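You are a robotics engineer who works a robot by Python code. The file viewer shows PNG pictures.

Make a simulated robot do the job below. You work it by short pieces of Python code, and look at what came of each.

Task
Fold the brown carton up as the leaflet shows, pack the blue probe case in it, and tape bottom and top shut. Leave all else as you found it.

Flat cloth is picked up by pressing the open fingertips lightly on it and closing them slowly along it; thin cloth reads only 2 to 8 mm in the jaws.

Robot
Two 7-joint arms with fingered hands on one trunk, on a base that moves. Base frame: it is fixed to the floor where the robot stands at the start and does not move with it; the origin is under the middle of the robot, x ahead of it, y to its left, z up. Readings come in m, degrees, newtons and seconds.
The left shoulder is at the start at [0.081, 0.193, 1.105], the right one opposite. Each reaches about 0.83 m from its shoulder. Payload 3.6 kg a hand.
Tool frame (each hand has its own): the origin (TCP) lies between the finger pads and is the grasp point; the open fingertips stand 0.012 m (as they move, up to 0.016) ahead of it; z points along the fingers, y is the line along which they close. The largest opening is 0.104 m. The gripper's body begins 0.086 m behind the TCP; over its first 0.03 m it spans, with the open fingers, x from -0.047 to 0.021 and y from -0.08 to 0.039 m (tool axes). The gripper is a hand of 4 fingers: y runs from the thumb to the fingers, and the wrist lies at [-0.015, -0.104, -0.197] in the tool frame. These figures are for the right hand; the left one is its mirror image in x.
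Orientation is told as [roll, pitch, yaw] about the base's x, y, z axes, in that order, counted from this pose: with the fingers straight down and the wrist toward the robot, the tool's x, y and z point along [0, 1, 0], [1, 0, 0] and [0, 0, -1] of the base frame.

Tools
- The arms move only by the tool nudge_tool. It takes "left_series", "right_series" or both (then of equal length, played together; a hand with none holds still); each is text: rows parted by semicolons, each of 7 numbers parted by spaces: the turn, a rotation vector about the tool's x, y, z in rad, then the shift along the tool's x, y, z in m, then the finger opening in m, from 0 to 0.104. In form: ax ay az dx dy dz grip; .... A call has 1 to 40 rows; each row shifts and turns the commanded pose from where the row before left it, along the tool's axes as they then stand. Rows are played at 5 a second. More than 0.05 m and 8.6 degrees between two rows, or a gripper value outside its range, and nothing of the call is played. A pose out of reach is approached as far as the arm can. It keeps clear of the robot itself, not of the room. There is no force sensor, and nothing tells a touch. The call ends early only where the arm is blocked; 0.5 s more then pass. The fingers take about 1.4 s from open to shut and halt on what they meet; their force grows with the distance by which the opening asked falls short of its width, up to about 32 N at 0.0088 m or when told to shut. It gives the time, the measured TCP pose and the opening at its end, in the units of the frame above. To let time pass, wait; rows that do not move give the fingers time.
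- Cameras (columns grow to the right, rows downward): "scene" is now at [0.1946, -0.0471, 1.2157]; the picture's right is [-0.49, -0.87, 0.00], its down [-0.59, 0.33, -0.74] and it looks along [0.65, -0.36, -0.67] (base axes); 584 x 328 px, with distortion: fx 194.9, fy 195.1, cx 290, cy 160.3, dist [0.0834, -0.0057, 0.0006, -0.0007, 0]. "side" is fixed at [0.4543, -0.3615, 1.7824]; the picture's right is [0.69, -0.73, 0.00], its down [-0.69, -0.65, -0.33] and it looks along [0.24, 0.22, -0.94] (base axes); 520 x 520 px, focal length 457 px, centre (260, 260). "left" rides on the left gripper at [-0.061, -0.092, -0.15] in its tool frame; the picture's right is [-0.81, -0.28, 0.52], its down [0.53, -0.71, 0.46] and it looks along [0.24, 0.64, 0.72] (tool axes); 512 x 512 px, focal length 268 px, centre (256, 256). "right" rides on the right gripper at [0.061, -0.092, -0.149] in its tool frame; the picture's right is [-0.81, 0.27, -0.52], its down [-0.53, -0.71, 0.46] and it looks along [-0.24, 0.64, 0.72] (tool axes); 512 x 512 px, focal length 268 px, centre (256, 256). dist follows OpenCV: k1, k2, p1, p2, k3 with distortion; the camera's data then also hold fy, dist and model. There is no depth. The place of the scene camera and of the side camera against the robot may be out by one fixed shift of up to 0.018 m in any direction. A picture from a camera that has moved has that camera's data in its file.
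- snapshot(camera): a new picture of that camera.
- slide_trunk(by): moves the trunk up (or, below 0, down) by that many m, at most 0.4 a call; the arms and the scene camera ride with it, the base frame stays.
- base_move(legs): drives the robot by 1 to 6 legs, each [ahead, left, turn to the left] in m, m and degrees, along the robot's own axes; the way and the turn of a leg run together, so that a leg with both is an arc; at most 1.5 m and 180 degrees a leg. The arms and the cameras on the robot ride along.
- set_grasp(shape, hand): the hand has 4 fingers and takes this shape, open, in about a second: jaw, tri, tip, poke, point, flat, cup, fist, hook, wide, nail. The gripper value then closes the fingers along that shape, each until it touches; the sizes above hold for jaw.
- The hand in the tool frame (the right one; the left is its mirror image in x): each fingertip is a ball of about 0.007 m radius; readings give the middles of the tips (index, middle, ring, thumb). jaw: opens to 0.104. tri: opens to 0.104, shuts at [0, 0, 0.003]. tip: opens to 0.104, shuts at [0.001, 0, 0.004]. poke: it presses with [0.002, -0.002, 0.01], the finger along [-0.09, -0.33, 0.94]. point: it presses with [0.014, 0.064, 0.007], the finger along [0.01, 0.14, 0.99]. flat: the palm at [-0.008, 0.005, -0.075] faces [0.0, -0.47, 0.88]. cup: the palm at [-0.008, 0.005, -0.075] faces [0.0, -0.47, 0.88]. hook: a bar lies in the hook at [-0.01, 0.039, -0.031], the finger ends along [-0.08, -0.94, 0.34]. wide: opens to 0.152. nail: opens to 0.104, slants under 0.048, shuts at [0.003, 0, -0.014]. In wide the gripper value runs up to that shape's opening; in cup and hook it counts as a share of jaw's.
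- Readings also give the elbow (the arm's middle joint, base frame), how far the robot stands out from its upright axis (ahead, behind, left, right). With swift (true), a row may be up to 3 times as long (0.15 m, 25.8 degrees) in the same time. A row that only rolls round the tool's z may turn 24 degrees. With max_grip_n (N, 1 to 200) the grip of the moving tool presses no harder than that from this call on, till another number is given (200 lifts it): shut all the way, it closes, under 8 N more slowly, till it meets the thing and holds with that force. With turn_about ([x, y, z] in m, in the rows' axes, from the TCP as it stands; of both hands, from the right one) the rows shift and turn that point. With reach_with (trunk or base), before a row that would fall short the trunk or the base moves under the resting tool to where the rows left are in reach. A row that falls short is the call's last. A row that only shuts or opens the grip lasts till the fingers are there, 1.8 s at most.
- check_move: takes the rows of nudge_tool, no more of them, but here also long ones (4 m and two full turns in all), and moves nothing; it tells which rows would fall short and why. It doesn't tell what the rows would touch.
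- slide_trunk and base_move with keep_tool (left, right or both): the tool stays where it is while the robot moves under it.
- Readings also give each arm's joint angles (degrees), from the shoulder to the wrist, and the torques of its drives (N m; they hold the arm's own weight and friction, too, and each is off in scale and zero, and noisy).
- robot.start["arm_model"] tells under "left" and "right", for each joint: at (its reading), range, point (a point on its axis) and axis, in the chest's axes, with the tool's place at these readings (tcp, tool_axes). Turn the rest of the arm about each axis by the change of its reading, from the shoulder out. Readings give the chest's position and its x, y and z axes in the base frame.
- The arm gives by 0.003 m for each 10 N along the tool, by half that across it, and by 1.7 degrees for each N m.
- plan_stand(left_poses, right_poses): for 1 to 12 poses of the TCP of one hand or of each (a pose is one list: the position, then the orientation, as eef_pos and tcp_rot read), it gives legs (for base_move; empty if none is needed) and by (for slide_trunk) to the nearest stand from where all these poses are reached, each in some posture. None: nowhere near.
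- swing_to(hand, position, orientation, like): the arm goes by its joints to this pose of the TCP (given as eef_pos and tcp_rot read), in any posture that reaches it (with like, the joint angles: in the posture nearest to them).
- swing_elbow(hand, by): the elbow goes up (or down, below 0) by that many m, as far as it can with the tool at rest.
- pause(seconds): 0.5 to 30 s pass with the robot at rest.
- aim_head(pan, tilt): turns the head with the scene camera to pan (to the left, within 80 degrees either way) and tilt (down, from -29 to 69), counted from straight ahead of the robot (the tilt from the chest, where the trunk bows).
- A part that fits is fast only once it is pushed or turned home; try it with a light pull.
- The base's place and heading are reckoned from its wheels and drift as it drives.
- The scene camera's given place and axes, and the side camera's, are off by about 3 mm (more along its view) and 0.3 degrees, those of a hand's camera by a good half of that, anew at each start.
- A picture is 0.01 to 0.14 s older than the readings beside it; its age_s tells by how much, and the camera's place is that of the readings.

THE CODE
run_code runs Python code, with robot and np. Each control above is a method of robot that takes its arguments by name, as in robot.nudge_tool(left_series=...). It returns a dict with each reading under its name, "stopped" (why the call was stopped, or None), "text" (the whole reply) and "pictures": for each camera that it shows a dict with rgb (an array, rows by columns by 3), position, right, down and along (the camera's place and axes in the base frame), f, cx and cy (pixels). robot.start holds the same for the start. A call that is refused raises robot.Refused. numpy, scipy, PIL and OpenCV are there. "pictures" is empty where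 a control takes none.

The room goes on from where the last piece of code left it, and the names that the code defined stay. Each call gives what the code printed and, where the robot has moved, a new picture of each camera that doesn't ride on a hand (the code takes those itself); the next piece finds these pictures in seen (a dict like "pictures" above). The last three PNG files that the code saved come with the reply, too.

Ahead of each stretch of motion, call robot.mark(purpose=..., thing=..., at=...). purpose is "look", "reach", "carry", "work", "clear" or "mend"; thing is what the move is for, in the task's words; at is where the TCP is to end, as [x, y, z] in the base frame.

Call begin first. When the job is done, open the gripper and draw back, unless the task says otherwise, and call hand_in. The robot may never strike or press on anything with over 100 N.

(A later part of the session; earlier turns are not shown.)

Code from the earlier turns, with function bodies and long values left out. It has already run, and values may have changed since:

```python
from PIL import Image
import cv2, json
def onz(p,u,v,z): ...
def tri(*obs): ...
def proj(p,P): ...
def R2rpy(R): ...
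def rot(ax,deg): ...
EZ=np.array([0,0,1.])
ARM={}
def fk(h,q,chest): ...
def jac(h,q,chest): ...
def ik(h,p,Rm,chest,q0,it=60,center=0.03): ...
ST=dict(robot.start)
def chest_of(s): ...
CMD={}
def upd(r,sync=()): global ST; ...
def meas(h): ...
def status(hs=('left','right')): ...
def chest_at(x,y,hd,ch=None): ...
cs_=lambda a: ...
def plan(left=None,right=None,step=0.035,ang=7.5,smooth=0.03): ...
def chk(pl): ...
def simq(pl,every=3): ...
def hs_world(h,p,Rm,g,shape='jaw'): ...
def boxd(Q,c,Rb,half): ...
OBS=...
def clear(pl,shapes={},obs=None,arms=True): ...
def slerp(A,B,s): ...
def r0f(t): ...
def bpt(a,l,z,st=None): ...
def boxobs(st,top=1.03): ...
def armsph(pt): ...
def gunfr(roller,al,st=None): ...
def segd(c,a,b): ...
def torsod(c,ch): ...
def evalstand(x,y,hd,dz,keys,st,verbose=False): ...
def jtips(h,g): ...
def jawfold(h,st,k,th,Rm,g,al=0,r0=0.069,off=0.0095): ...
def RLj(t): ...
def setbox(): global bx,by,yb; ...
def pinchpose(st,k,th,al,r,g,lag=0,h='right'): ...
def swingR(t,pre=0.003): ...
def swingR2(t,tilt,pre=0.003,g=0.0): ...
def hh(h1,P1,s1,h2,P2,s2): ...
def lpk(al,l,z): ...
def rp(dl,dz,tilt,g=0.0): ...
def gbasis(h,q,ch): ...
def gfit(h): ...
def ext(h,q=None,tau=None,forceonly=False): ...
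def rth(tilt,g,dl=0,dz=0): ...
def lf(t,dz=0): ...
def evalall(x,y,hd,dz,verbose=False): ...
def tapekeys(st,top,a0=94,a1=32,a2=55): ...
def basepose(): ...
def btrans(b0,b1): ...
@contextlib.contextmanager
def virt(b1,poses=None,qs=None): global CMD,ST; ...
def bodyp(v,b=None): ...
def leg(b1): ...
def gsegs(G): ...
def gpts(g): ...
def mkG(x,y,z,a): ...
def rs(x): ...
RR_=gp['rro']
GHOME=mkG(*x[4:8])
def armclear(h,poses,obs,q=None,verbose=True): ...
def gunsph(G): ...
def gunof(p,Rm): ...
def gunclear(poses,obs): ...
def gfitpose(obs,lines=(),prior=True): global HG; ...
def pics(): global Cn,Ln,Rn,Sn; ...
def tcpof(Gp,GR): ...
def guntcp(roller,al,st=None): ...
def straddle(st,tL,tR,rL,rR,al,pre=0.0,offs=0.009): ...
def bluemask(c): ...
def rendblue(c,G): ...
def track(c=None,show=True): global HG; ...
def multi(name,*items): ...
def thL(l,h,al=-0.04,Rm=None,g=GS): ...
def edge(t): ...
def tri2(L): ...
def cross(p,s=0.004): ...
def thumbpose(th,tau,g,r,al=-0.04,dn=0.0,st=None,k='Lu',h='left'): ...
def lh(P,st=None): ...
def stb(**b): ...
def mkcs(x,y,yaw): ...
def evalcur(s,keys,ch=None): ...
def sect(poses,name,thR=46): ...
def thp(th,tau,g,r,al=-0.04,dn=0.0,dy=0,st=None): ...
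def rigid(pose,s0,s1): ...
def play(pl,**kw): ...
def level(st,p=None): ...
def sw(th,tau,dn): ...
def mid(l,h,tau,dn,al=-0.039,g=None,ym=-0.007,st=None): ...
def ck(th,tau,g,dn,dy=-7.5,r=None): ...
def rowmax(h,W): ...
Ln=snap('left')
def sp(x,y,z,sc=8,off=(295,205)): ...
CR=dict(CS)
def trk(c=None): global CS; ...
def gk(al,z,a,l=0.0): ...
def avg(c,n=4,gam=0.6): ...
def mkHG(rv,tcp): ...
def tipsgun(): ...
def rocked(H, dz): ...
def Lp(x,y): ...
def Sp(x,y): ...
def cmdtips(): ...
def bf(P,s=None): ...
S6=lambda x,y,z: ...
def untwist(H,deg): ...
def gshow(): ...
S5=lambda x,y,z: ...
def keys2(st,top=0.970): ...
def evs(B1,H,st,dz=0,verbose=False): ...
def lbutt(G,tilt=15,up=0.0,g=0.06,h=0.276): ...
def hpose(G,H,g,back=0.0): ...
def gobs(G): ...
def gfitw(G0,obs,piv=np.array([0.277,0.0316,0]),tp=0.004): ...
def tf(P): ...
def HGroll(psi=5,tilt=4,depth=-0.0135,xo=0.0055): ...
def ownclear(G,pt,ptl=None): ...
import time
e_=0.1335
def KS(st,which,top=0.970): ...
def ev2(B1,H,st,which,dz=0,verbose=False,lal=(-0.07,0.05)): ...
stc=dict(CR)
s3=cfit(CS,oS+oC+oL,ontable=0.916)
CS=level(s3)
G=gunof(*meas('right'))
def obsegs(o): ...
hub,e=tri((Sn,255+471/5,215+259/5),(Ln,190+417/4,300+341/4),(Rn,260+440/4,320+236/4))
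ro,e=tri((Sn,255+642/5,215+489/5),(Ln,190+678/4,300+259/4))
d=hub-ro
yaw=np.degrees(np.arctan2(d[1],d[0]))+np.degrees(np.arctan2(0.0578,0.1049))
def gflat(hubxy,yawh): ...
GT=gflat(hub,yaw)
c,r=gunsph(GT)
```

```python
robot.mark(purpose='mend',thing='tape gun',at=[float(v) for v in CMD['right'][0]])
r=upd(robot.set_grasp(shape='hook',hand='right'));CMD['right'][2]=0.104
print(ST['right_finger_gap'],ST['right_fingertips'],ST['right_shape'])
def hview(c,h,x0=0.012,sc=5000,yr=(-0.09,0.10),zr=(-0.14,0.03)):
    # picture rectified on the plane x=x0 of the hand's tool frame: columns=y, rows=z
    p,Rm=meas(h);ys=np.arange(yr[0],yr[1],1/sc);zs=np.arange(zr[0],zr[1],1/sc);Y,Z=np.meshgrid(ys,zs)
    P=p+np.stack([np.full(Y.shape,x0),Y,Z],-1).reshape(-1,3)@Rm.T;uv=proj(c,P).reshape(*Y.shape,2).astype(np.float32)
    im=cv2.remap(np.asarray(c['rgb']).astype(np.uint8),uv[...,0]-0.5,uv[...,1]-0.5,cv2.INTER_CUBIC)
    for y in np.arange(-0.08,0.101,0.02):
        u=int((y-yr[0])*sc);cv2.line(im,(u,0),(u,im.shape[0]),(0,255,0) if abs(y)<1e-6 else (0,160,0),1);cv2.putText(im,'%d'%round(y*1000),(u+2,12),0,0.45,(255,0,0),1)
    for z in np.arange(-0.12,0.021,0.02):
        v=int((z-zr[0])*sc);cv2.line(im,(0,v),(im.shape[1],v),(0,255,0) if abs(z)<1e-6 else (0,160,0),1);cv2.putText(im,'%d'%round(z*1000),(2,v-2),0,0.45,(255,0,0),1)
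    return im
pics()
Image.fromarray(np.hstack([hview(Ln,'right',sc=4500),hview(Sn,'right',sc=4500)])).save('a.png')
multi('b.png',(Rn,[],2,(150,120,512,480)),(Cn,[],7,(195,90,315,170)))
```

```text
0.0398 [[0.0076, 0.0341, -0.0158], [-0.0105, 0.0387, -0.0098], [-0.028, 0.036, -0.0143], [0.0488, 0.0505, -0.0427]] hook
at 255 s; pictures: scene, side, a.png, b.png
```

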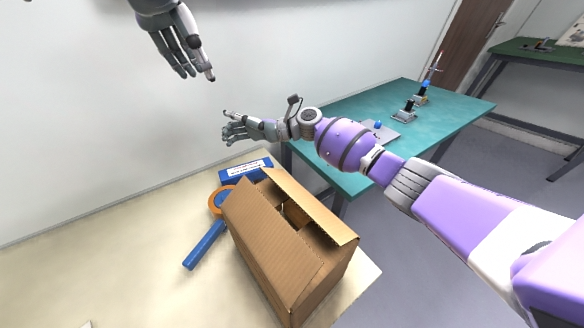

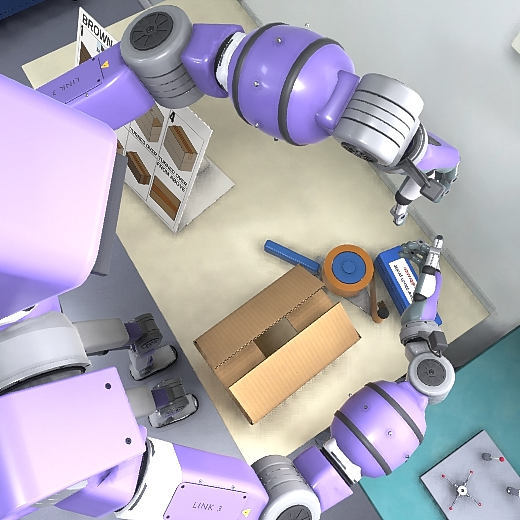

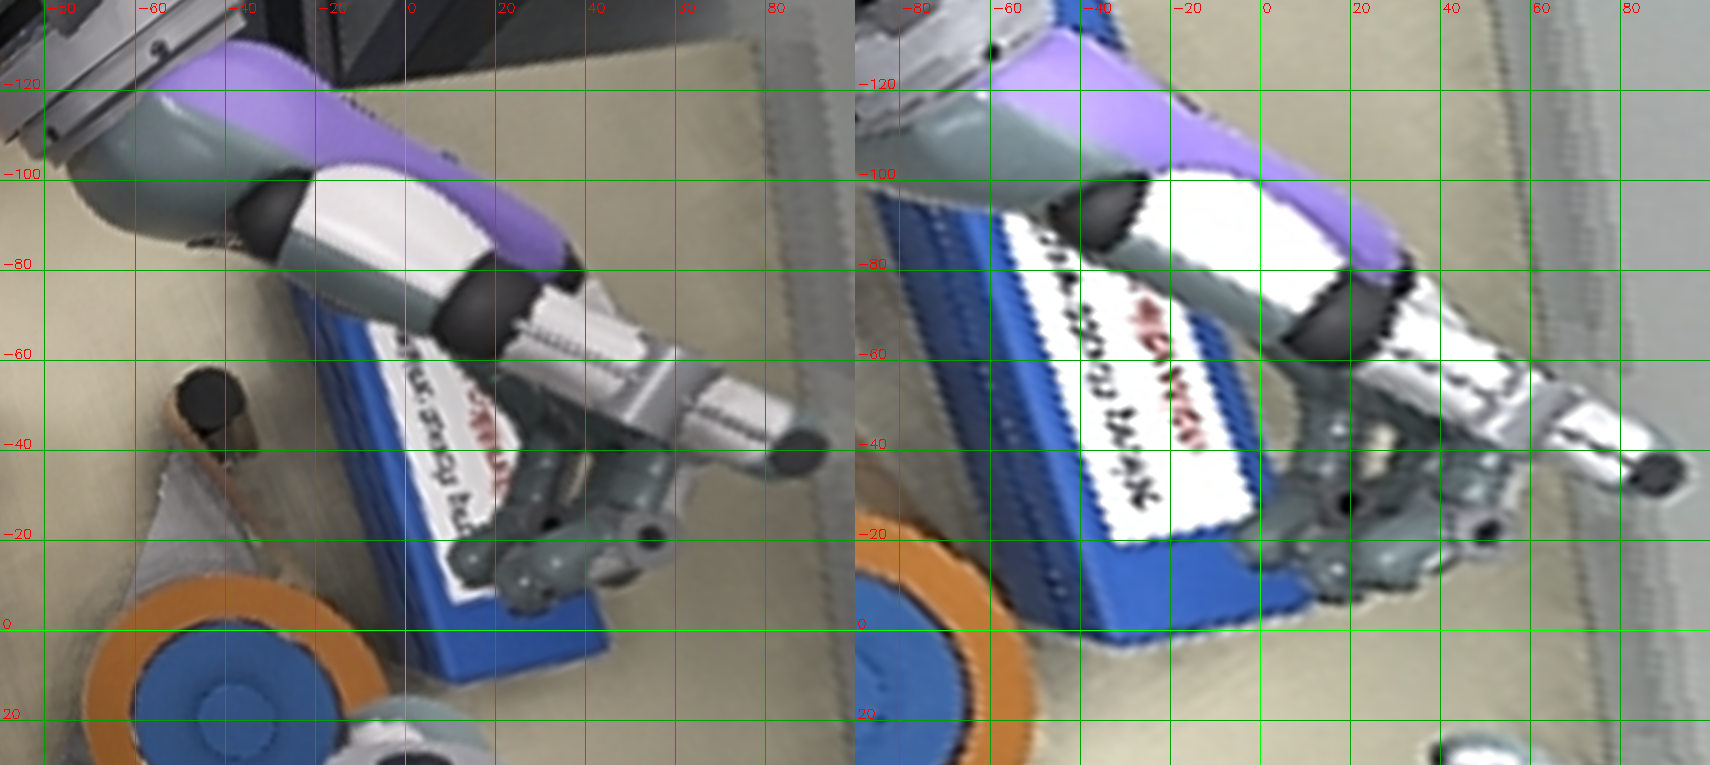

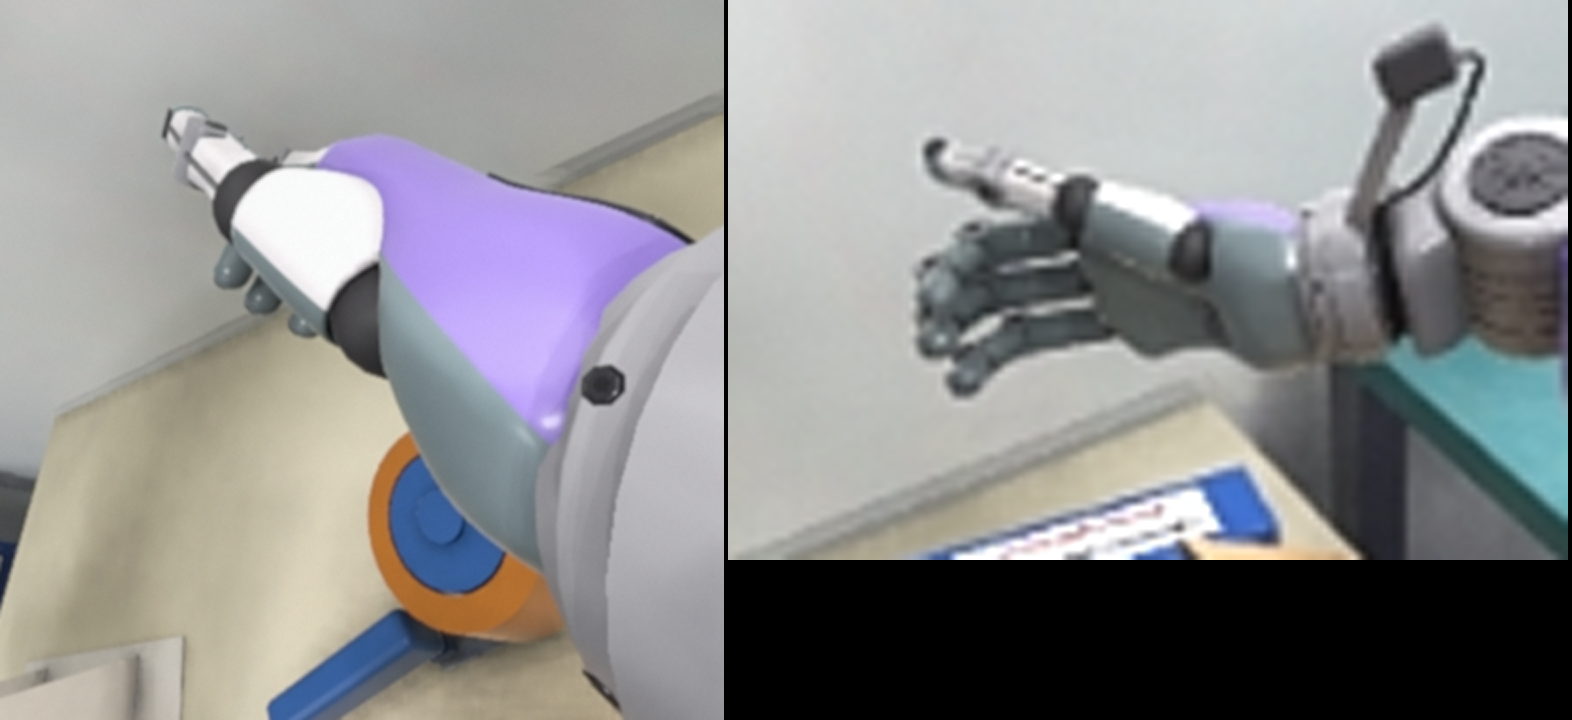

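```python
c=CMD['right'];HK={}
robot.mark(purpose='look',thing='tape gun',at=[float(v) for v in c[0]])
ims=[]
for g in (0.055,0.0):
    r=play({'right':[(c[0],c[1],g)]});pics()
    print(g,ST['right_finger_gap'],ST['right_fingertips']);HK[g]=(Ln,Sn,Rn,Cn)
    ims.append(np.hstack([hview(Ln,'right',sc=4500,yr=(-0.06,0.09),zr=(-0.11,0.01)),hview(Sn,'right',sc=4500,yr=(-0.06,0.09),zr=(-0.11,0.01))]))
Image.fromarray(np.vstack(ims)).save('a.png')
multi('b.png',(Rn,[],2,(150,120,512,480)),(Cn,[],7,(195,90,315,170)))
```

```text
0.055 0.0215 [[0.0079, 0.013, -0.0313], [-0.0095, 0.0124, -0.0267], [-0.0286, 0.0098, -0.0315], [0.0463, 0.0504, -0.042]]
0.0 0.0019 [[0.0087, 0.0029, -0.0533], [-0.0104, 0.0023, -0.0508], [-0.0262, -0.0002, -0.0542], [0.0451, 0.051, -0.0419]]
at 258 s; pictures: scene, side, a.png, b.png
```

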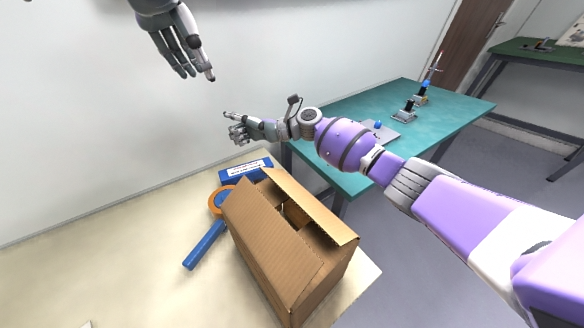

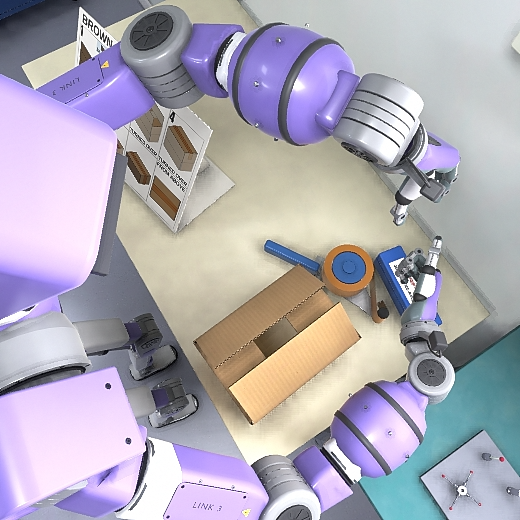

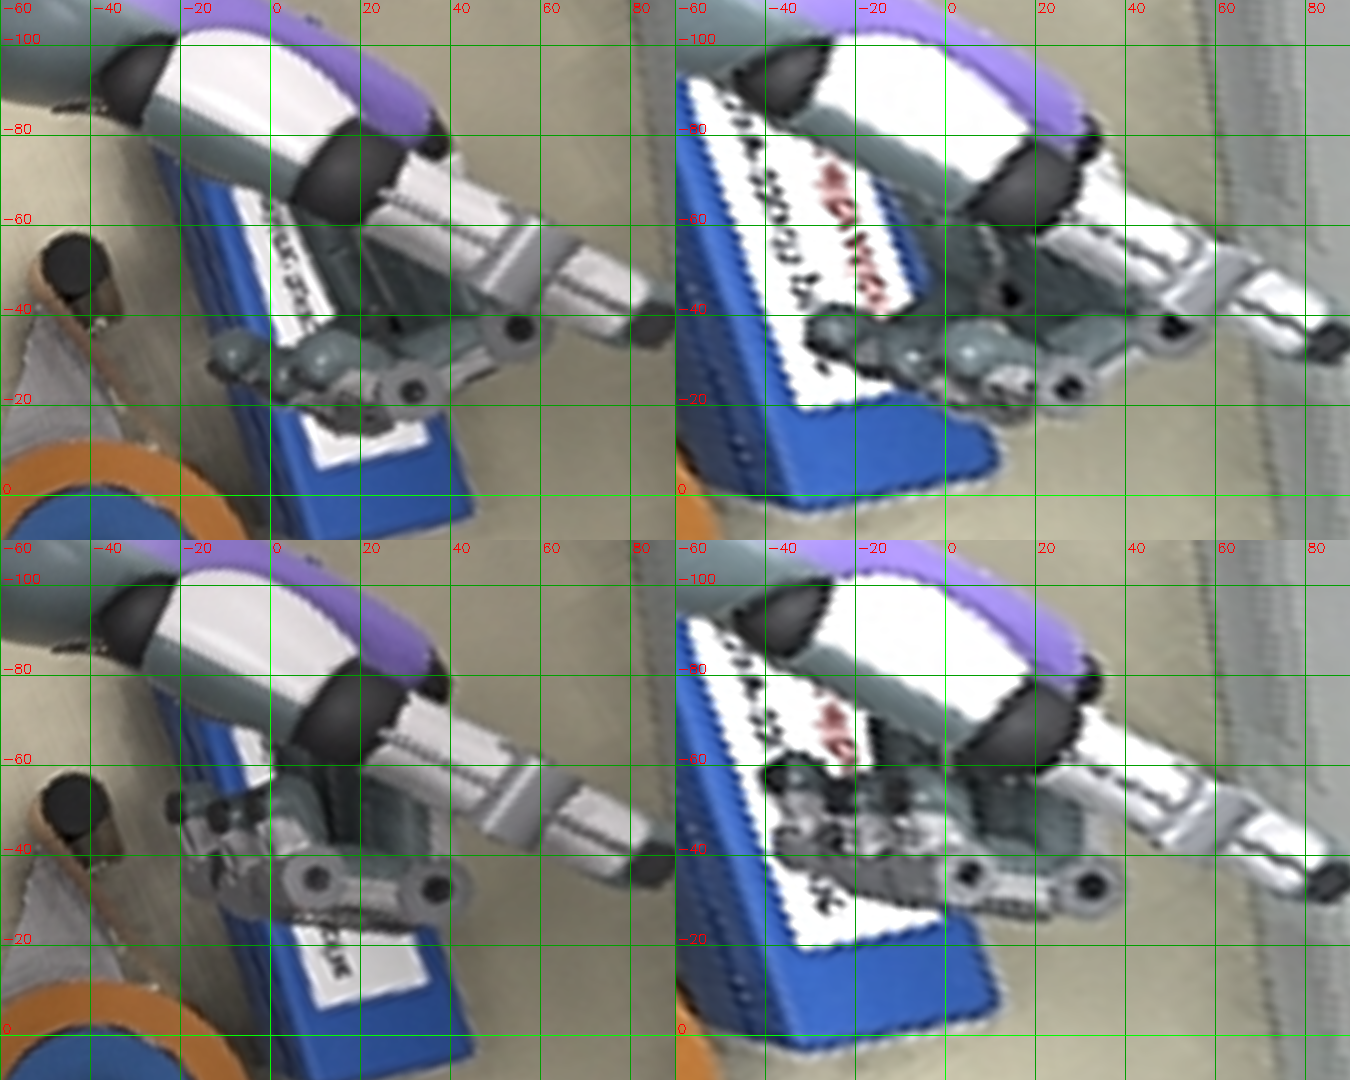

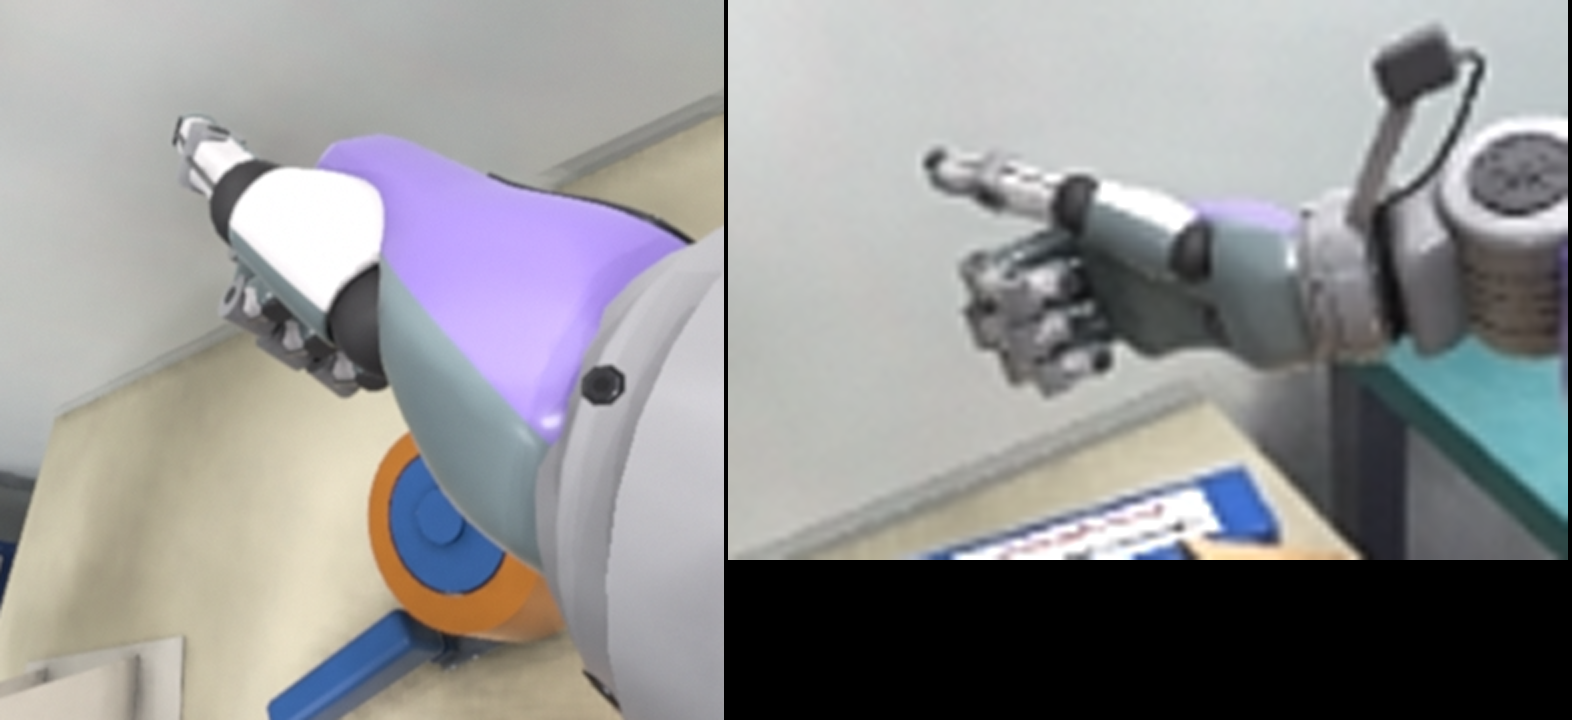

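```python
def HGE(gam=55,P=(0.080,0.030),zm=0.001):
    c,s=cs_(gam);Rh=np.array([[-s,-c,0],[0,0,1],[-c,s,0]]).T
    tcp=np.array([P[0],P[1],zm])-Rh@[0,0,0.003]
    return dict(R=Rh.T,p=-Rh.T@tcp)
HE=HGE()
def KS(st,which,top=0.970):
    far=[(bpt(0.195,0,0.915,st),93),(bpt(e_,0,top-0.056,st),130),(bpt(e_,0,top,st),125),(bpt(0.11,0,top+RR_,st),88),(bpt(0.03,0,top+RR_,st),80)]
    near=[(bpt(-0.03,0,top+RR_,st),78),(bpt(-0.115,0,top+RR_,st),65),(bpt(-e_,0,top,st),25),(bpt(-e_,0,top-0.056,st),20),(bpt(-e_,0,top-0.056,st),60)]
    return dict(far=far,near=near,all=far+near)[which]
def ikm(h,p,Rm,ch,n=14,seed=0):
    rng=np.random.default_rng(seed);rg=ARM[h]['rng'];out=[]
    for i in range(n):
        q0=np.array([70,35,-30,70,0,0,0.])+np.array([20,20,40,20,150,90,150])*rng.uniform(-1,1,7)
        q,e,m,pt=ik(h,p,Rm,ch,q0,50)
        if e<0.002 and not any(np.abs(q-o[0])[4:].max()<40 for o in out): out.append((q,m,pt))
    return out
ch=chest_of(ST)
for ro,a in KS(CR,'far')[:2]:
    Gp,GR=gunfr(ro,a,CR);p,Rm,_=hpose(dict(p=Gp,R=GR),HE,0)
    print(a,p,R2rpy(Rm))
    for q,m,pt in ikm('right',p,Rm,ch): print('  ',q.round(),'m %.0f'%m,pt[3].round(2),pt[5].round(2))
print(ST['right_joint angles'])
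```

```text
93 [ 0.8011 -0.3266  0.9952] [-52.    0.   80.5]
   [ 121.   51. -122.  104.  -63.    5.   86.] m 25 [ 0.4  -0.52  1.25] [ 0.64 -0.41  1.13]
   [ 127.   48. -130.  104. -162.   -3. -170.] m 2 [ 0.41 -0.51  1.27] [ 0.64 -0.41  1.13]
   [ 51.  27. -17. 104.  65. -67. -91.] m 40 [ 0.38 -0.41  1.  ] [ 0.64 -0.41  1.13]
   [  60.   42.  -37.  104. -106.   50.   96.] m 40 [ 0.37 -0.47  1.05] [ 0.64 -0.41  1.13]
130 [ 0.7817 -0.3234  0.9589] [-15.    0.   80.5]
   [103.  41. -90.  81. -65.  55. 103.] m 57 [ 0.45 -0.49  1.19] [ 0.73 -0.42  1.15]
   [ 77.  33. -46.  81.  86. -79. -73.] m 36 [ 0.45 -0.45  1.09] [ 0.73 -0.42  1.15]
[64.7, 37.9, -37.4, 69.8, 124.2, -52.0, 20.8]
at 258 s; pictures: none, as the robot has not moved
```

```python
def dens(K,n=2):
    out=[K[0]]
    for (p0,a0),(p1,a1) in zip(K,K[1:]):
        for i in range(1,n+1): out.append((p0+(p1-p0)*i/n,a0+(a1-a0)*i/n))
    return out
def ev3(B1,H,st,which,q0=(51,27,-17,104,65,-67,-91),verbose=False,lal=(-0.07,),dz=0):
    ch=chest_at(*B1);ch=(ch[0],ch[1]+[0,0,dz]);q=np.array(q0,float);E=[];M=[];D=[];EL=[];CL=[];OW=[]
    for i,(ro,a) in enumerate(dens(KS(st,which),2)):
        Gp,GR=gunfr(ro,a,st);Rm=GR@H['R'].T;p=Gp-Rm@H['p'];q,e,m,pt=ik('right',p,Rm,ch,q,30 if i==0 else 14);E.append(e);M.append(m);EL.append(q[3])
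        he=Gp+GR@[0.293,0.032,0];D.append(min(torsod(he,ch)[0],torsod(pt[5],ch)[0]-0.04,torsod(pt[3],ch)[0]-0.02))
        c=np.linspace(pt[5],pt[3],6);CL.append(min((boxd(c,*o)-0.06).min() for o in (boxobs(st,0.97),OBS['table'],OBS['teal'])));OW.append(ownclear(dict(p=Gp,R=GR),pt))
        if verbose and i%2==0:print(a,p.round(3),'e %.3f m %.0f'%(e,m),q.round(),'el',pt[3].round(2),'wr',pt[5].round(2),'torso %.2f box %.3f own %.3f'%(D[-1],CL[-1],OW[-1]))
    ML=[];ql=np.array([100.,10,-88,96,74,-55,10]);LE=[]
    for al in lal:
        p,Rm,g=mid(0,0.01,0,0,al,0.054,0,stc);ql,e,m,pt=ik('left',p,Rm,ch,ql,24);E.append(e);ML.append(m);LE.append(ql[3])
        if verbose:print('left',al,ql.round(),'e %.3f'%e,'el',pt[3].round(2),'wr',pt[5].round(2))
    return np.array([max(E),min(M),min(EL),min(D),min(CL),min(OW),min(ML),min(LE)])
print(ev3(basepose(),HE,CR,'all',verbose=True).round(3))
for alb,lb,hd in ((-0.40,0.22,-20),(-0.46,0.18,-20),(-0.52,0.18,-25),(-0.58,0.14,-25),(-0.46,0.1,-10),(-0.52,0.1,-15)):
    b=bpt(alb,lb,0,CR);print((alb,lb,hd),ev3((b[0],b[1],hd),HE,CR,'all',lal=(-0.07,0.0)).round(3),ev3((b[0],b[1],hd),HE,CR,'near',q0=(20,20,10,120,50,-60,-100),lal=(0.0,)).round(3))
```

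```text
93 [ 0.801 -0.327  0.995] e 0.000 m 39 [ 53.  34. -23. 105.  69. -61. -89.] el [ 0.38 -0.43  1.01] wr [ 0.64 -0.41  1.13] torso 0.41 box 0.039 own 0.266
130.0 [ 0.782 -0.323  0.959] e 0.000 m 31 [ 74.  31. -39.  82.  82. -84. -73.] el [ 0.45 -0.44  1.07] wr [ 0.73 -0.42  1.15] torso 0.43 box 0.074 own 0.200
125.0 [ 0.778 -0.323  1.021] e 0.000 m 35 [ 80.  37. -43.  90.  88. -80. -67.] el [ 0.44 -0.47  1.11] wr [ 0.71 -0.42  1.21] torso 0.44 box 0.119 own 0.209
88.0 [ 0.71  -0.311  1.065] e 0.000 m 13 [ 54.  62. -31. 131.  73. -43. -68.] el [ 0.29 -0.51  1.11] wr [ 0.54 -0.39  1.18] torso 0.36 box 0.141 own 0.289
80.0 [ 0.62  -0.296  1.067] e 0.074 m 0 [ 31.  94. -29. 144.  20. -10. -17.] el [ 0.2  -0.53  1.24] wr [ 0.44 -0.4   1.16] torso 0.34 box 0.133 own 0.220
78.0 [ 0.558 -0.286  1.068] e 0.214 m 0 [ 87. 111. -93. 144. -28.  -1.  20.] el [ 0.11 -0.48  1.27] wr [ 0.36 -0.44  1.14] torso 0.29 box 0.147 own 0.152
65.0 [ 0.455 -0.269  1.068] e 0.215 m 0 [  69.  132. -119.  144.   26.   37.  -79.] el [ 0.06 -0.41  1.35] wr [ 0.2  -0.41  1.1 ] torso 0.21 box 0.219 own 0.007
25.0 [ 0.384 -0.257  1.029] e 0.000 m 16 [  26.   84. -104.  128.   30.   83. -143.] el [ 0.17 -0.51  1.17] wr [ 0.19 -0.33  0.94] torso 0.22 box 0.193 own 0.043
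20.0 [ 0.379 -0.256  0.968] e 0.000 m 29 [   5.   72.  -79.  111.   26.   86. -137.] el [ 0.16 -0.49  1.11] wr [ 0.19 -0.33  0.87] torso 0.23 box 0.163 own 0.102
60.0 [ 0.429 -0.264  0.999] e 0.015 m 0 [   1.   99.  -76.  144.   54.   60. -129.] el [ 0.19 -0.52  1.25] wr [ 0.22 -0.34  1.03] torso 0.21 box 0.173 own -0.012
left -0.07 [ 98.  10. -89. 123.  57. -65.  36.] e 0.000 el [0.71 0.05 1.15] wr [ 0.54 -0.18  1.18]
[  0.263   0.     82.361   0.21    0.039  -0.055  21.418 122.582]
(-0.4, 0.22, -20) [ 0.177  0.    50.734  0.075  0.039 -0.013 33.855 97.404] [  0.176   0.    113.615   0.075   0.129  -0.013  37.183  97.404]
(-0.46, 0.18, -20) [ 0.172  0.    10.908  0.195  0.058  0.035 37.626 90.961] [  0.203   0.    118.043   0.066   0.133   0.016  42.615  90.961]
(-0.52, 0.18, -25) [ 0.104  0.     2.     0.22   0.099  0.081 45.687 80.549] [  0.      0.188 108.504   0.22    0.135   0.081  46.137  80.549]
(-0.58, 0.14, -25) [ 1.094  0.     2.     0.216  0.093  0.123 46.132 67.504] [  0.      9.184 103.502   0.23    0.139   0.123  46.633  67.504]
(-0.46, 0.1, -10) [ 0.343  0.    43.437  0.126  0.065  0.02  35.037 92.107] [  0.344   0.    117.045   0.126   0.09    0.02   42.372  92.107]
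(-0.52, 0.1, -15) [ 1.259  0.     2.     0.164  0.086  0.062 43.847 80.435] [  0.126   0.    113.531   0.164   0.13    0.062  44.256  80.435]
at 258 s; pictures: none, as the robot has not moved
```

```python
def KS(st,which,top=0.970):
    far=[(bpt(0.195,0,0.915,st),93),(bpt(e_,0,top-0.056,st),128),(bpt(e_,0,top,st),120),(bpt(0.11,0,top+RR_,st),90),(bpt(0.05,0,top+RR_,st),84)]
    near=[(bpt(0.05,0,top+RR_,st),84),(bpt(-0.03,0,top+RR_,st),80),(bpt(-0.115,0,top+RR_,st),68),(bpt(-e_,0,top,st),30),(bpt(-e_,0,top-0.056,st),25),(bpt(-e_,0,top-0.056,st),60)]
    return dict(far=far,near=near,all=far+near)[which]
t0=time.time();R1=[];R2=[]
for alb in (-0.32,-0.37,-0.42):
  for lb in (0.14,0.22,0.30,0.38):
    for hd in (-40,-25,-10):
        b=bpt(alb,lb,0,CR);v=ev3((b[0],b[1],hd),HE,CR,'far',lal=(-0.085,))
        if v[0]<0.002: R1.append((alb,lb,hd,v))
for a in sorted(R1,key=lambda a:-min(a[3][1],a[3][6],a[3][2]-20))[:10]: print(a[:3],a[3].round(3))
for alb in (-0.42,-0.50,-0.56,-0.62):
  for lb in (0.14,0.22,0.30,0.38):
    for hd in (-40,-25):
        b=bpt(alb,lb,0,CR);v=ev3((b[0],b[1],hd),HE,CR,'near',q0=(60,35,-30,80,60,-50,-80),lal=(0.0,))
        if v[0]<0.002: R2.append((alb,lb,hd,v))
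print()
for a in sorted(R2,key=lambda a:-min(a[3][1],a[3][6],a[3][2]-20))[:12]: print(a[:3],a[3].round(3))
print(time.time()-t0)
```

```text
(-0.32, 0.3, -40) [  0.     22.806  46.865   0.377   0.038   0.213  24.132 119.868]
(-0.37, 0.3, -25) [  0.     21.684  49.151   0.411   0.035   0.208  25.778 103.68 ]
(-0.42, 0.14, -25) [  0.     18.196  40.149   0.327   0.064   0.228  17.377 126.623]
(-0.32, 0.3, -25) [  0.     13.158  70.402   0.397   0.024   0.201  21.974 108.977]
(-0.42, 0.22, -10) [  0.     12.937  60.911   0.392   0.038   0.207  25.054 101.114]
(-0.37, 0.22, -25) [  0.     12.495  61.065   0.352   0.038   0.21   23.448 120.552]
(-0.42, 0.3, -10) [ 0.    22.536 48.284  0.438  0.038  0.206 10.358 83.204]
(-0.42, 0.22, -25) [  0.     22.761  29.689   0.369   0.048   0.221  30.576 113.424]
(-0.37, 0.3, -10) [ 0.    14.128 69.724  0.43   0.031  0.201  9.509 91.819]
(-0.32, 0.38, -25) [ 0.    24.67  54.606  0.434  0.036  0.2    8.776 88.303]

(-0.62, 0.14, -40) [ 0.    16.571 46.012  0.262  0.142  0.196 52.298 72.449]
(-0.62, 0.14, -25) [ 0.    16.53  70.761  0.264  0.134  0.163 39.852 50.128]
(-0.56, 0.14, -40) [ 0.    15.251 73.562  0.216  0.135  0.14  53.134 90.866]
(-0.62, 0.22, -25) [ 0.    21.152 65.736  0.311  0.133  0.176 15.204 17.204]
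(-0.56, 0.22, -25) [ 0.    10.965 86.297  0.274  0.126  0.123 34.427 59.367]
(-0.5, 0.22, -40) [ 0.    10.031 88.222  0.239  0.126  0.105 48.824 95.176]
(-0.56, 0.14, -25) [ 0.     5.845 90.622  0.218  0.127  0.108 49.151 74.473]
(-0.5, 0.14, -40) [  0.      4.495  92.797   0.176   0.128   0.087  38.056 105.944]
(-0.5, 0.22, -25) [  0.      0.693 102.706   0.245   0.121   0.072  40.385  78.972]
17.313374042510986
at 258 s; pictures: none, as the robot has not moved
```

```python
robot.mark(purpose='mend',thing='tape gun',at=[0.743,-0.137,0.81])
upd(robot.set_grasp(shape='jaw',hand='right'));CMD['right'][2]=0.104
upd(robot.set_grasp(shape='tip',hand='left'));CMD['left'][2]=0.104
print(ST['left_fingertips'],ST['left_finger_gap'],ST['right_fingertips'])
def lgun(G,beta,hp=0.274,g=0.05,back=0.0,zp=0.0):
    # left fingertip pinch on the butt; beta = hand's tilt from the gun's z toward its handle axis
    c,s=cs_(beta);Rm=G['R']@np.array([[c,0,s],[0,1,0],[-s,0,c]]).T
    return (G['p']+G['R']@[hp,0.0316,zp]-Rm@[-0.001,0,0.004+back],Rm,g)
pk=lgun(GT,35);print(pk[0],R2rpy(pk[1]))
```

```text
[[0.0001, 0.0579, 0.0016], [0.0089, -0.0038, -0.0439], [0.0246, -0.0074, -0.0516], [0.0002, -0.0587, 0.0025]] 0.0993 [[0.0064, 0.0571, 0.0033], [-0.0109, 0.0584, 0.004], [-0.0272, 0.0592, 0.0007], [-0.0004, -0.0594, 0.0018]]
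[ 0.7421 -0.1351  0.8097] [-35.       0.      16.9848]
at 260 s; pictures: scene, side
```

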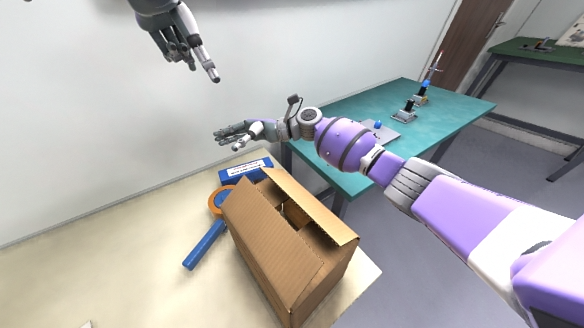

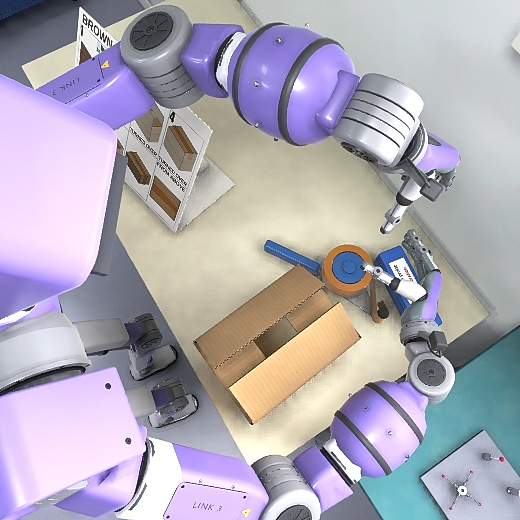

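```python
Gp,GR=gunfr(bpt(0.195,0,0.915,CR),93,CR);GH=dict(p=Gp,R=GR)
rw=hpose(GH,HE,0.104,back=0.11)
lh_=lgun(GT,35,0.278,0.054,back=0.055)
cl=CMD['left'];cr=CMD['right']
lm=((cl[0]+lh_[0])/2+[0.0,0.05,0.05],slerp(cl[1],lh_[1],0.6),0.08)
rm=((cr[0]+rw[0])/2+[0.0,-0.03,0.02],slerp(cr[1],rw[1],0.5),0.104)
pl=plan(left=[lm,lh_],right=[rm,rw])
ob=dict(OBS,box=boxobs(CS,1.02))
clear(pl,shapes={'left':'jaw','right':'jaw'},obs=ob);simq(pl,4);chk(pl)
print('left arm');armclear('left',pl['left']+[lgun(GT,35,0.278,0.054)],ob)
print('right arm');armclear('right',pl['right']+[hpose(GH,HE,0.1)],ob)
```

```text
clear ('left', 'table') 0.053 row 21 sphere 10
  clear ('left', 'leaflet') 0.055 row 21 sphere 20
  clear ('right', 'box') 0.027 row 14 sphere 15
left 0 [ 0.81  -0.316  1.186] e 0.000 m 30 [126.   8. -81.  74.  71. -85.  84.] el [0.7  0.04 1.31] wr [ 0.73 -0.24  1.38]
left 4 [ 0.794 -0.252  1.14 ] e 0.000 m 31 [122.  23. -85. 100.  65. -84. 104.] el [0.72 0.12 1.29] wr [ 0.7  -0.17  1.33]
left 8 [ 0.778 -0.189  1.093] e 0.000 m 24 [115.  35. -86. 120.  54. -86. 118.] el [0.72 0.18 1.25] wr [ 0.67 -0.1   1.27]
left 12 [ 0.763 -0.151  1.025] e 0.000 m 14 [ 99.  42. -84. 130.  37. -89. 125.] el [0.71 0.22 1.18] wr [ 0.65 -0.06  1.19]
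left 16 [ 0.749 -0.129  0.95 ] e 0.000 m 12 [ 75.  44. -76. 132.  15. -89. 124.] el [0.66 0.25 1.09] wr [ 0.62 -0.04  1.11]
left 20 [ 0.735 -0.107  0.874] e 0.000 m 16 [ 46.  42. -62. 128.  -5. -80. 119.] el [0.58 0.27 1.01] wr [ 0.6  -0.02  1.03]
left 21 [ 0.732 -0.101  0.855] e 0.000 m 17 [ 39.  41. -58. 127.  -9. -77. 117.] el [0.56 0.28 0.99] wr [ 0.6  -0.01  1.01]
right 0 [ 0.813 -0.342  1.031] e 0.000 m 47 [ 63.  35. -31.  69. 117. -57.  17.] el [ 0.4  -0.45  1.05] wr [ 0.68 -0.52  1.06]
right 4 [ 0.794 -0.347  1.045] e 0.000 m 46 [ 64.  32. -20.  73. 103. -69.  -1.] el [ 0.41 -0.45  1.05] wr [ 0.68 -0.53  1.11]
right 8 [ 0.776 -0.353  1.058] e 0.000 m 42 [ 65.  35. -19.  81.  99. -73. -19.] el [ 0.4  -0.46  1.06] wr [ 0.67 -0.52  1.16]
right 12 [ 0.757 -0.348  1.065] e 0.000 m 45 [ 64.  40. -21.  94.  95. -70. -36.] el [ 0.38 -0.48  1.07] wr [ 0.64 -0.49  1.19]
right 16 [ 0.739 -0.332  1.064] e 0.000 m 35 [ 61.  47. -25. 109.  88. -64. -50.] el [ 0.35 -0.49  1.07] wr [ 0.61 -0.45  1.21]
right 20 [ 0.72  -0.316  1.063] e 0.000 m 20 [ 57.  53. -28. 124.  78. -56. -65.] el [ 0.32 -0.5   1.08] wr [ 0.57 -0.4   1.2 ]
right 21 [ 0.716 -0.312  1.063] e 0.000 m 17 [ 56.  55. -29. 127.  75. -54. -68.] el [ 0.31 -0.51  1.09] wr [ 0.55 -0.39  1.2 ]
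check 22 rows: every row is in reach
left fingertips at the last pose, as now bent (base frame): [[0.789, -0.086, 0.853], [0.719, -0.071, 0.888], [0.711, -0.054, 0.886], [0.677, -0.121, 0.853]]
right fingertips at the last pose, as now bent (base frame): [[0.722, -0.256, 1.057], [0.734, -0.256, 1.07], [0.74, -0.257, 1.085], [0.706, -0.371, 1.062]]
left arm
{'leaflet': (0.044, 22, np.int64(4), array([0.655, 0.227, 1.058]))}
right arm
{'box': (0.043, 22, np.int64(4), array([ 0.367, -0.484,  1.071]))}
at 262 s; pictures: scene, side
```

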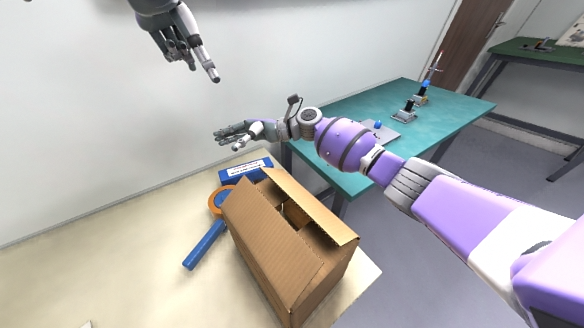

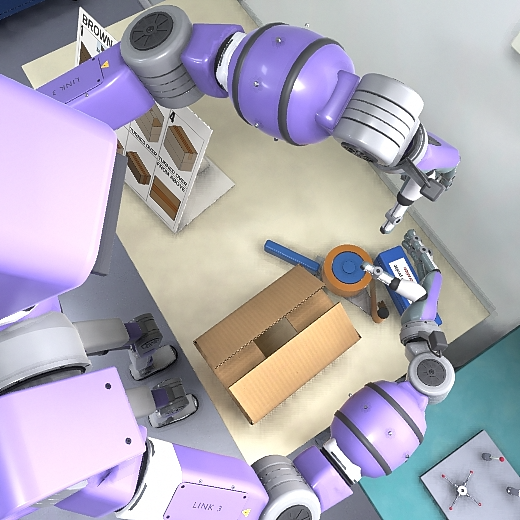

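```python
def selfmotion(h,pose,q0,ch=None,n=60):
    ch=ch or chest_of(ST);out=[]
    q0=ik(h,pose[0],pose[1],ch,q0,30,0.0)[0]
    for sg in (1,-1):
        q=q0.copy();vp=None
        for i in range(n):
            J=jac(h,q,ch)[0];v=np.linalg.svd(J)[2][-1]
            v=v*sg*np.sign(v[2]) if vp is None else v*np.sign(v@vp);vp=v
            q,e,m,pt=ik(h,pose[0],pose[1],ch,q+v*5,4,0.0)
            if e>0.002 or m<0.5:break
            out.append((sg*(i+1),q.copy(),m,pt))
    return sorted(out,key=lambda o:o[0])
def armd(h,q,o,ch=None):
    ch=ch or chest_of(ST);_,_,pt,ax=fk(h,q,ch)
    c=np.vstack([pt[3]+np.outer([-0.03,0,0.03],ax[3]),np.linspace(pt[5],pt[3],7)[:-1],np.linspace(pt[3],pt[1],5)[1:-1]]);r=np.array([0.047]*3+[0.05,0.05,0.06,0.058,0.04,0.04]+[0.05]*3)
    return (boxd(c,*o)-r).min()
for beta in (35,25):
    pk=lgun(GT,beta,0.278,0.054)
    for i,q,m,pt in selfmotion('left',pk,[39,41,-58,127,-9,-77,117])[::4]: print(beta,q.round(),'m %.0f'%m,pt[3].round(2),'leaflet %.3f box %.3f'%(armd('left',q,ob['leaflet']),armd('left',q,ob['box'])))
    c,r=hs_world('left',*pk);print('hand-box',(boxd(c,*ob['box'])-r).min())
print(OBS['leaflet'])
```

```text
35 [  95.   30. -128.  115.    2.  -77.  171.] m 1 [0.71 0.17 1.13] leaflet 0.044 box 0.118
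35 [  85.   36. -116.  115.   -1.  -77.  160.] m 12 [0.69 0.2  1.1 ] leaflet 0.042 box 0.118
35 [  75.   38. -103.  115.   -5.  -76.  150.] m 22 [0.66 0.22 1.07] leaflet 0.044 box 0.118
35 [ 64.  39. -90. 115.  -8. -75. 141.] m 29 [0.63 0.24 1.04] leaflet 0.047 box 0.118
35 [ 53.  38. -76. 115. -10. -74. 131.] m 29 [0.6  0.24 1.01] leaflet 0.051 box 0.118
35 [ 42.  35. -63. 115. -13. -72. 121.] m 29 [0.56 0.24 0.98] leaflet 0.057 box 0.118
35 [ 30.  28. -48. 115. -16. -69. 108.] m 29 [0.51 0.23 0.95] leaflet 0.067 box 0.118
35 [ 22.  20. -37. 115. -18. -65.  96.] m 29 [0.47 0.21 0.93] leaflet 0.077 box 0.118
35 [ 16.  11. -28. 115. -19. -62.  83.] m 29 [0.42 0.18 0.92] leaflet 0.087 box 0.118
35 [ 11.   1. -19. 115. -19. -58.  70.] m 24 [0.38 0.14 0.92] leaflet 0.088 box 0.118
35 [  9. -10. -11. 115. -18. -54.  56.] m 13 [0.35 0.09 0.93] leaflet 0.088 box 0.118
35 [  7. -21.  -3. 115. -16. -50.  42.] m 2 [0.33 0.04 0.94] leaflet 0.088 box 0.118
hand-box 0.07373460161603017
25 [ 106.   21. -136.  114.   19.  -76.  171.] m 1 [0.72 0.12 1.18] leaflet 0.054 box 0.092
25 [  97.   28. -125.  114.   15.  -79.  160.] m 12 [0.71 0.15 1.14] leaflet 0.046 box 0.092
25 [  87.   32. -112.  114.   11.  -82.  150.] m 22 [0.69 0.18 1.1 ] leaflet 0.044 box 0.092
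25 [  77.   35. -100.  114.    6.  -83.  140.] m 30 [0.67 0.2  1.07] leaflet 0.045 box 0.092
25 [ 66.  35. -87. 114.   2. -84. 131.] m 30 [0.64 0.21 1.04] leaflet 0.049 box 0.092
25 [ 55.  34. -74. 114.  -3. -84. 121.] m 30 [0.61 0.22 1.  ] leaflet 0.052 box 0.092
25 [ 42.  29. -59. 114.  -9. -82. 108.] m 30 [0.56 0.21 0.97] leaflet 0.060 box 0.092
25 [ 33.  23. -47. 114. -13. -80.  97.] m 30 [0.52 0.2  0.94] leaflet 0.070 box 0.092
25 [ 25.  15. -37. 114. -18. -77.  86.] m 30 [0.47 0.18 0.93] leaflet 0.082 box 0.092
25 [ 19.   5. -27. 114. -22. -73.  74.] m 28 [0.43 0.14 0.92] leaflet 0.096 box 0.092
25 [ 15.  -6. -19. 114. -25. -68.  62.] m 17 [0.38 0.1  0.92] leaflet 0.109 box 0.092
25 [ 12. -17. -11. 114. -27. -62.  49.] m 6 [0.35 0.05 0.93] leaflet 0.109 box 0.092
hand-box 0.047460319950963906
(array([0.71  , 0.2704, 0.9115]), array([[ 0.0619,  0.5128,  0.8564],
       [ 0.9981, -0.0278, -0.0531],
       [ 0.    ,  0.858 , -0.5136]]), array([0.22 , 0.152, 0.003]))
at 262 s; pictures: none, as the robot has not moved
```

```python
robot.mark(purpose='mend',thing='tape gun',at=[float(v) for v in lh_[0]])
r=play(pl);status();pics();print(ST['left_elbow'],ST['right_elbow'],ST['left_fingertips'])
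multi('a.png',(Ln,gsegs(GT),3,(100,200,420,512)),(Cn,gsegs(GT),6,(130,150,280,306)))
```

```text
left pos [ 0.7312 -0.1017  0.8544] rpy [-35.2   0.   16.8] err mm [-0.5 -0.6 -0.4] deg [-0.2 -0.1 -0.2] gap 0.0535
   q [79.4, 45.7, -104.1, 126.7, -2.2, -80.3, 149.4] tau [10.19, 2.03, 3.88, 4.85, -0.72, -0.25, 0.06]
right pos [ 0.7148 -0.312   1.0626] rpy [-52.2  -0.3  80.8] err mm [-0.8  0.3 -0.3] deg [ 0.3 -0.2  0.3] gap 0.0981
   q [60.5, 59.6, -35.8, 127.1, 76.5, -48.1, -66.9] tau [11.22, 7.62, 8.55, 1.16, 0.24, 1.04, 0.08]
t 266.5 base [0.2965, -0.0262, -20.3] chest [0.3273, -0.0429, 1.2378] [0.869, -0.3199, -0.3774]
[0.6651, 0.2529, 1.096] [0.3068, -0.5195, 1.1084] [[-0.0004, 0.034, 0.0043], [0.0083, -0.0033, -0.0464], [0.0255, -0.0073, -0.0557], [-0.0003, -0.0349, 0.0029]]
at 267 s; pictures: scene, side, a.png
```

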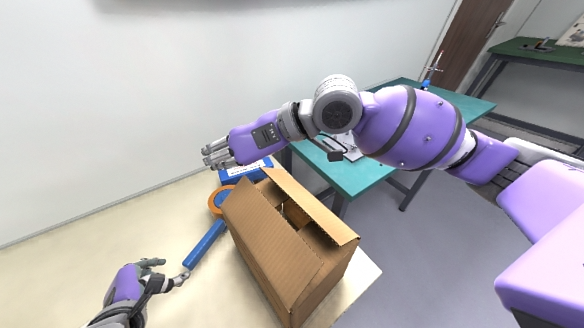

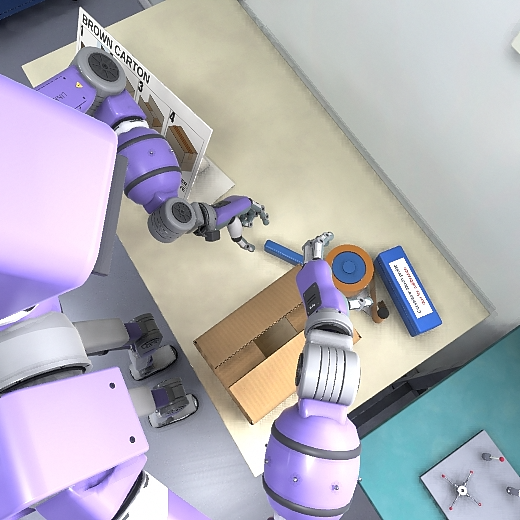

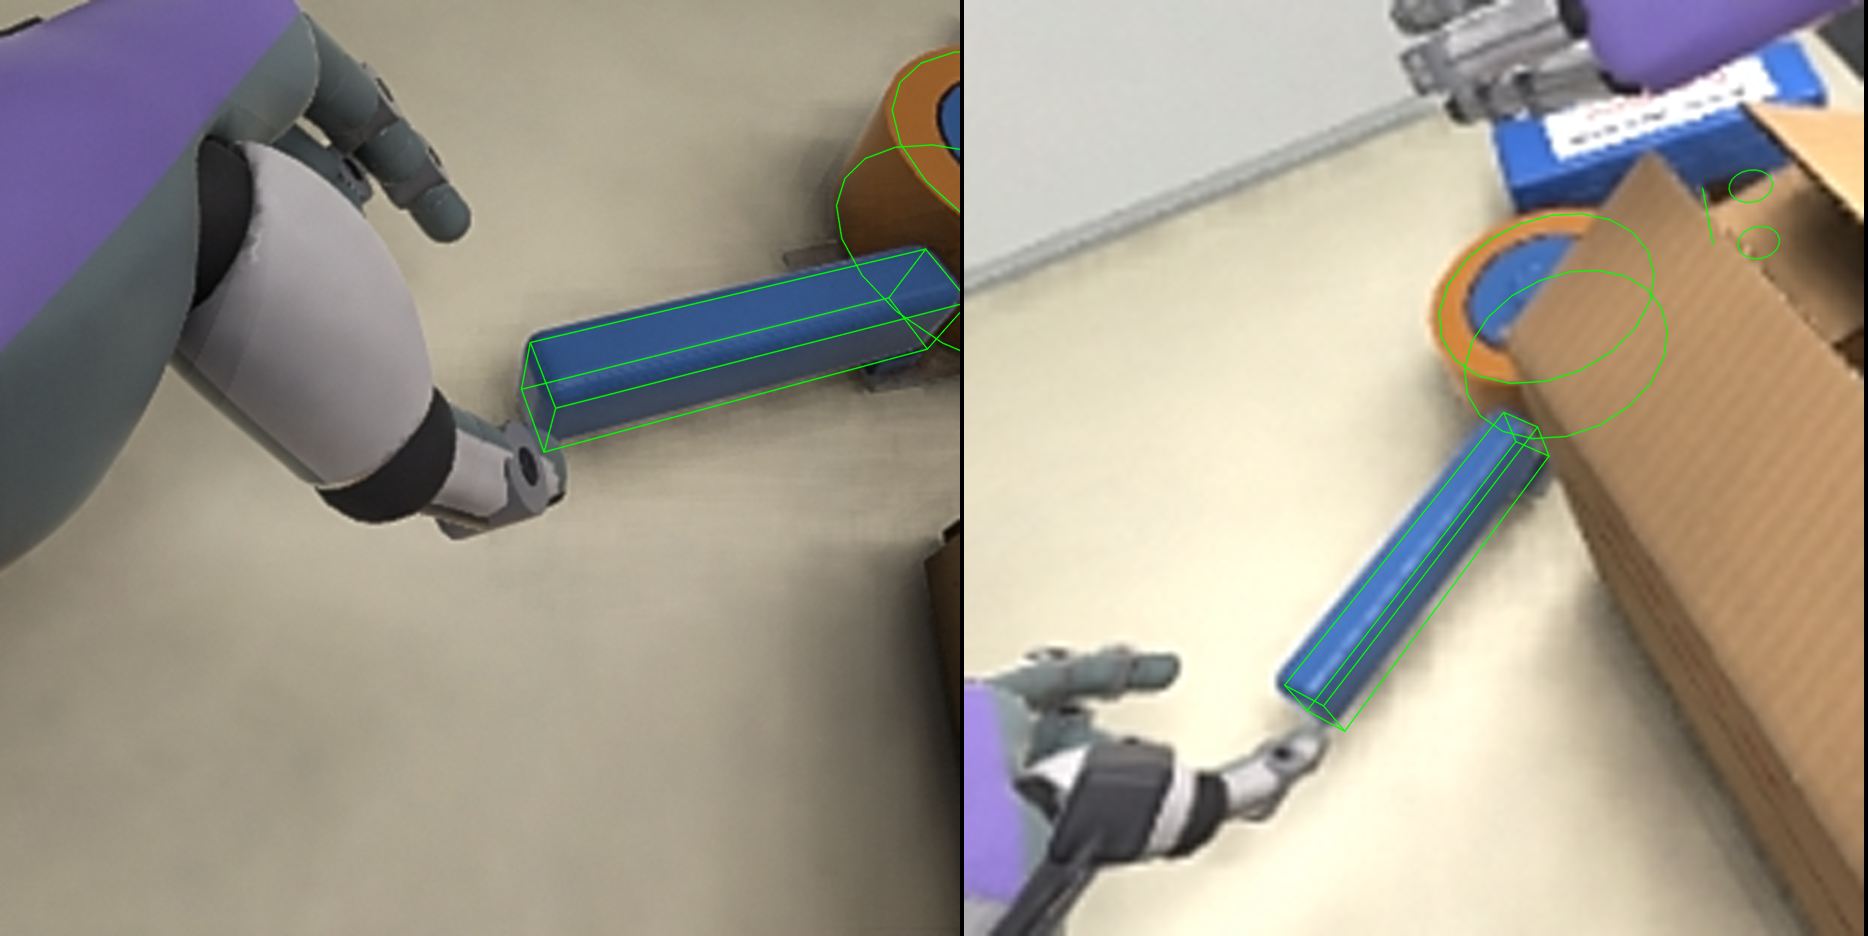

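```python
GT2=dict(p=GT['p']+GT['R']@[0,0.001,-0.001],R=GT['R'])
pk=lgun(GT2,35,0.277,0.042)
robot.mark(purpose='reach',thing='tape gun',at=[float(v) for v in pk[0]])
pl=plan(left=[pk],step=0.02);pl['left'].append((pk[0],pk[1],0.0))
r=play(pl,max_grip_n=24);status(('left',));pics();print(ST['left_fingertips'])
multi('a.png',(Ln,gsegs(GT2),4,(200,220,420,420)),(Cn,gsegs(GT2),8,(150,200,260,300)))
```

```text
left pos [ 0.7422 -0.1325  0.8103] rpy [-35.1  -0.   17. ] err mm [ 0.1 -0.6 -0.4] deg [-0.1 -0.   0. ] gap 0.0143
   q [77.5, 37.9, -105.3, 115.0, -3.5, -76.6, 152.0] tau [11.41, 1.38, 4.27, 5.4, -0.78, -0.38, 0.04]
t 269.1 base [0.2965, -0.0262, -20.3] chest [0.329, -0.042, 1.2377] [0.8686, -0.3197, -0.3786]
[[-0.0004, 0.0134, 0.004], [0.0079, -0.0032, -0.0515], [0.0247, -0.0062, -0.0602], [0.0001, -0.0176, 0.0026]]
at 269 s; pictures: scene, side, a.png
```

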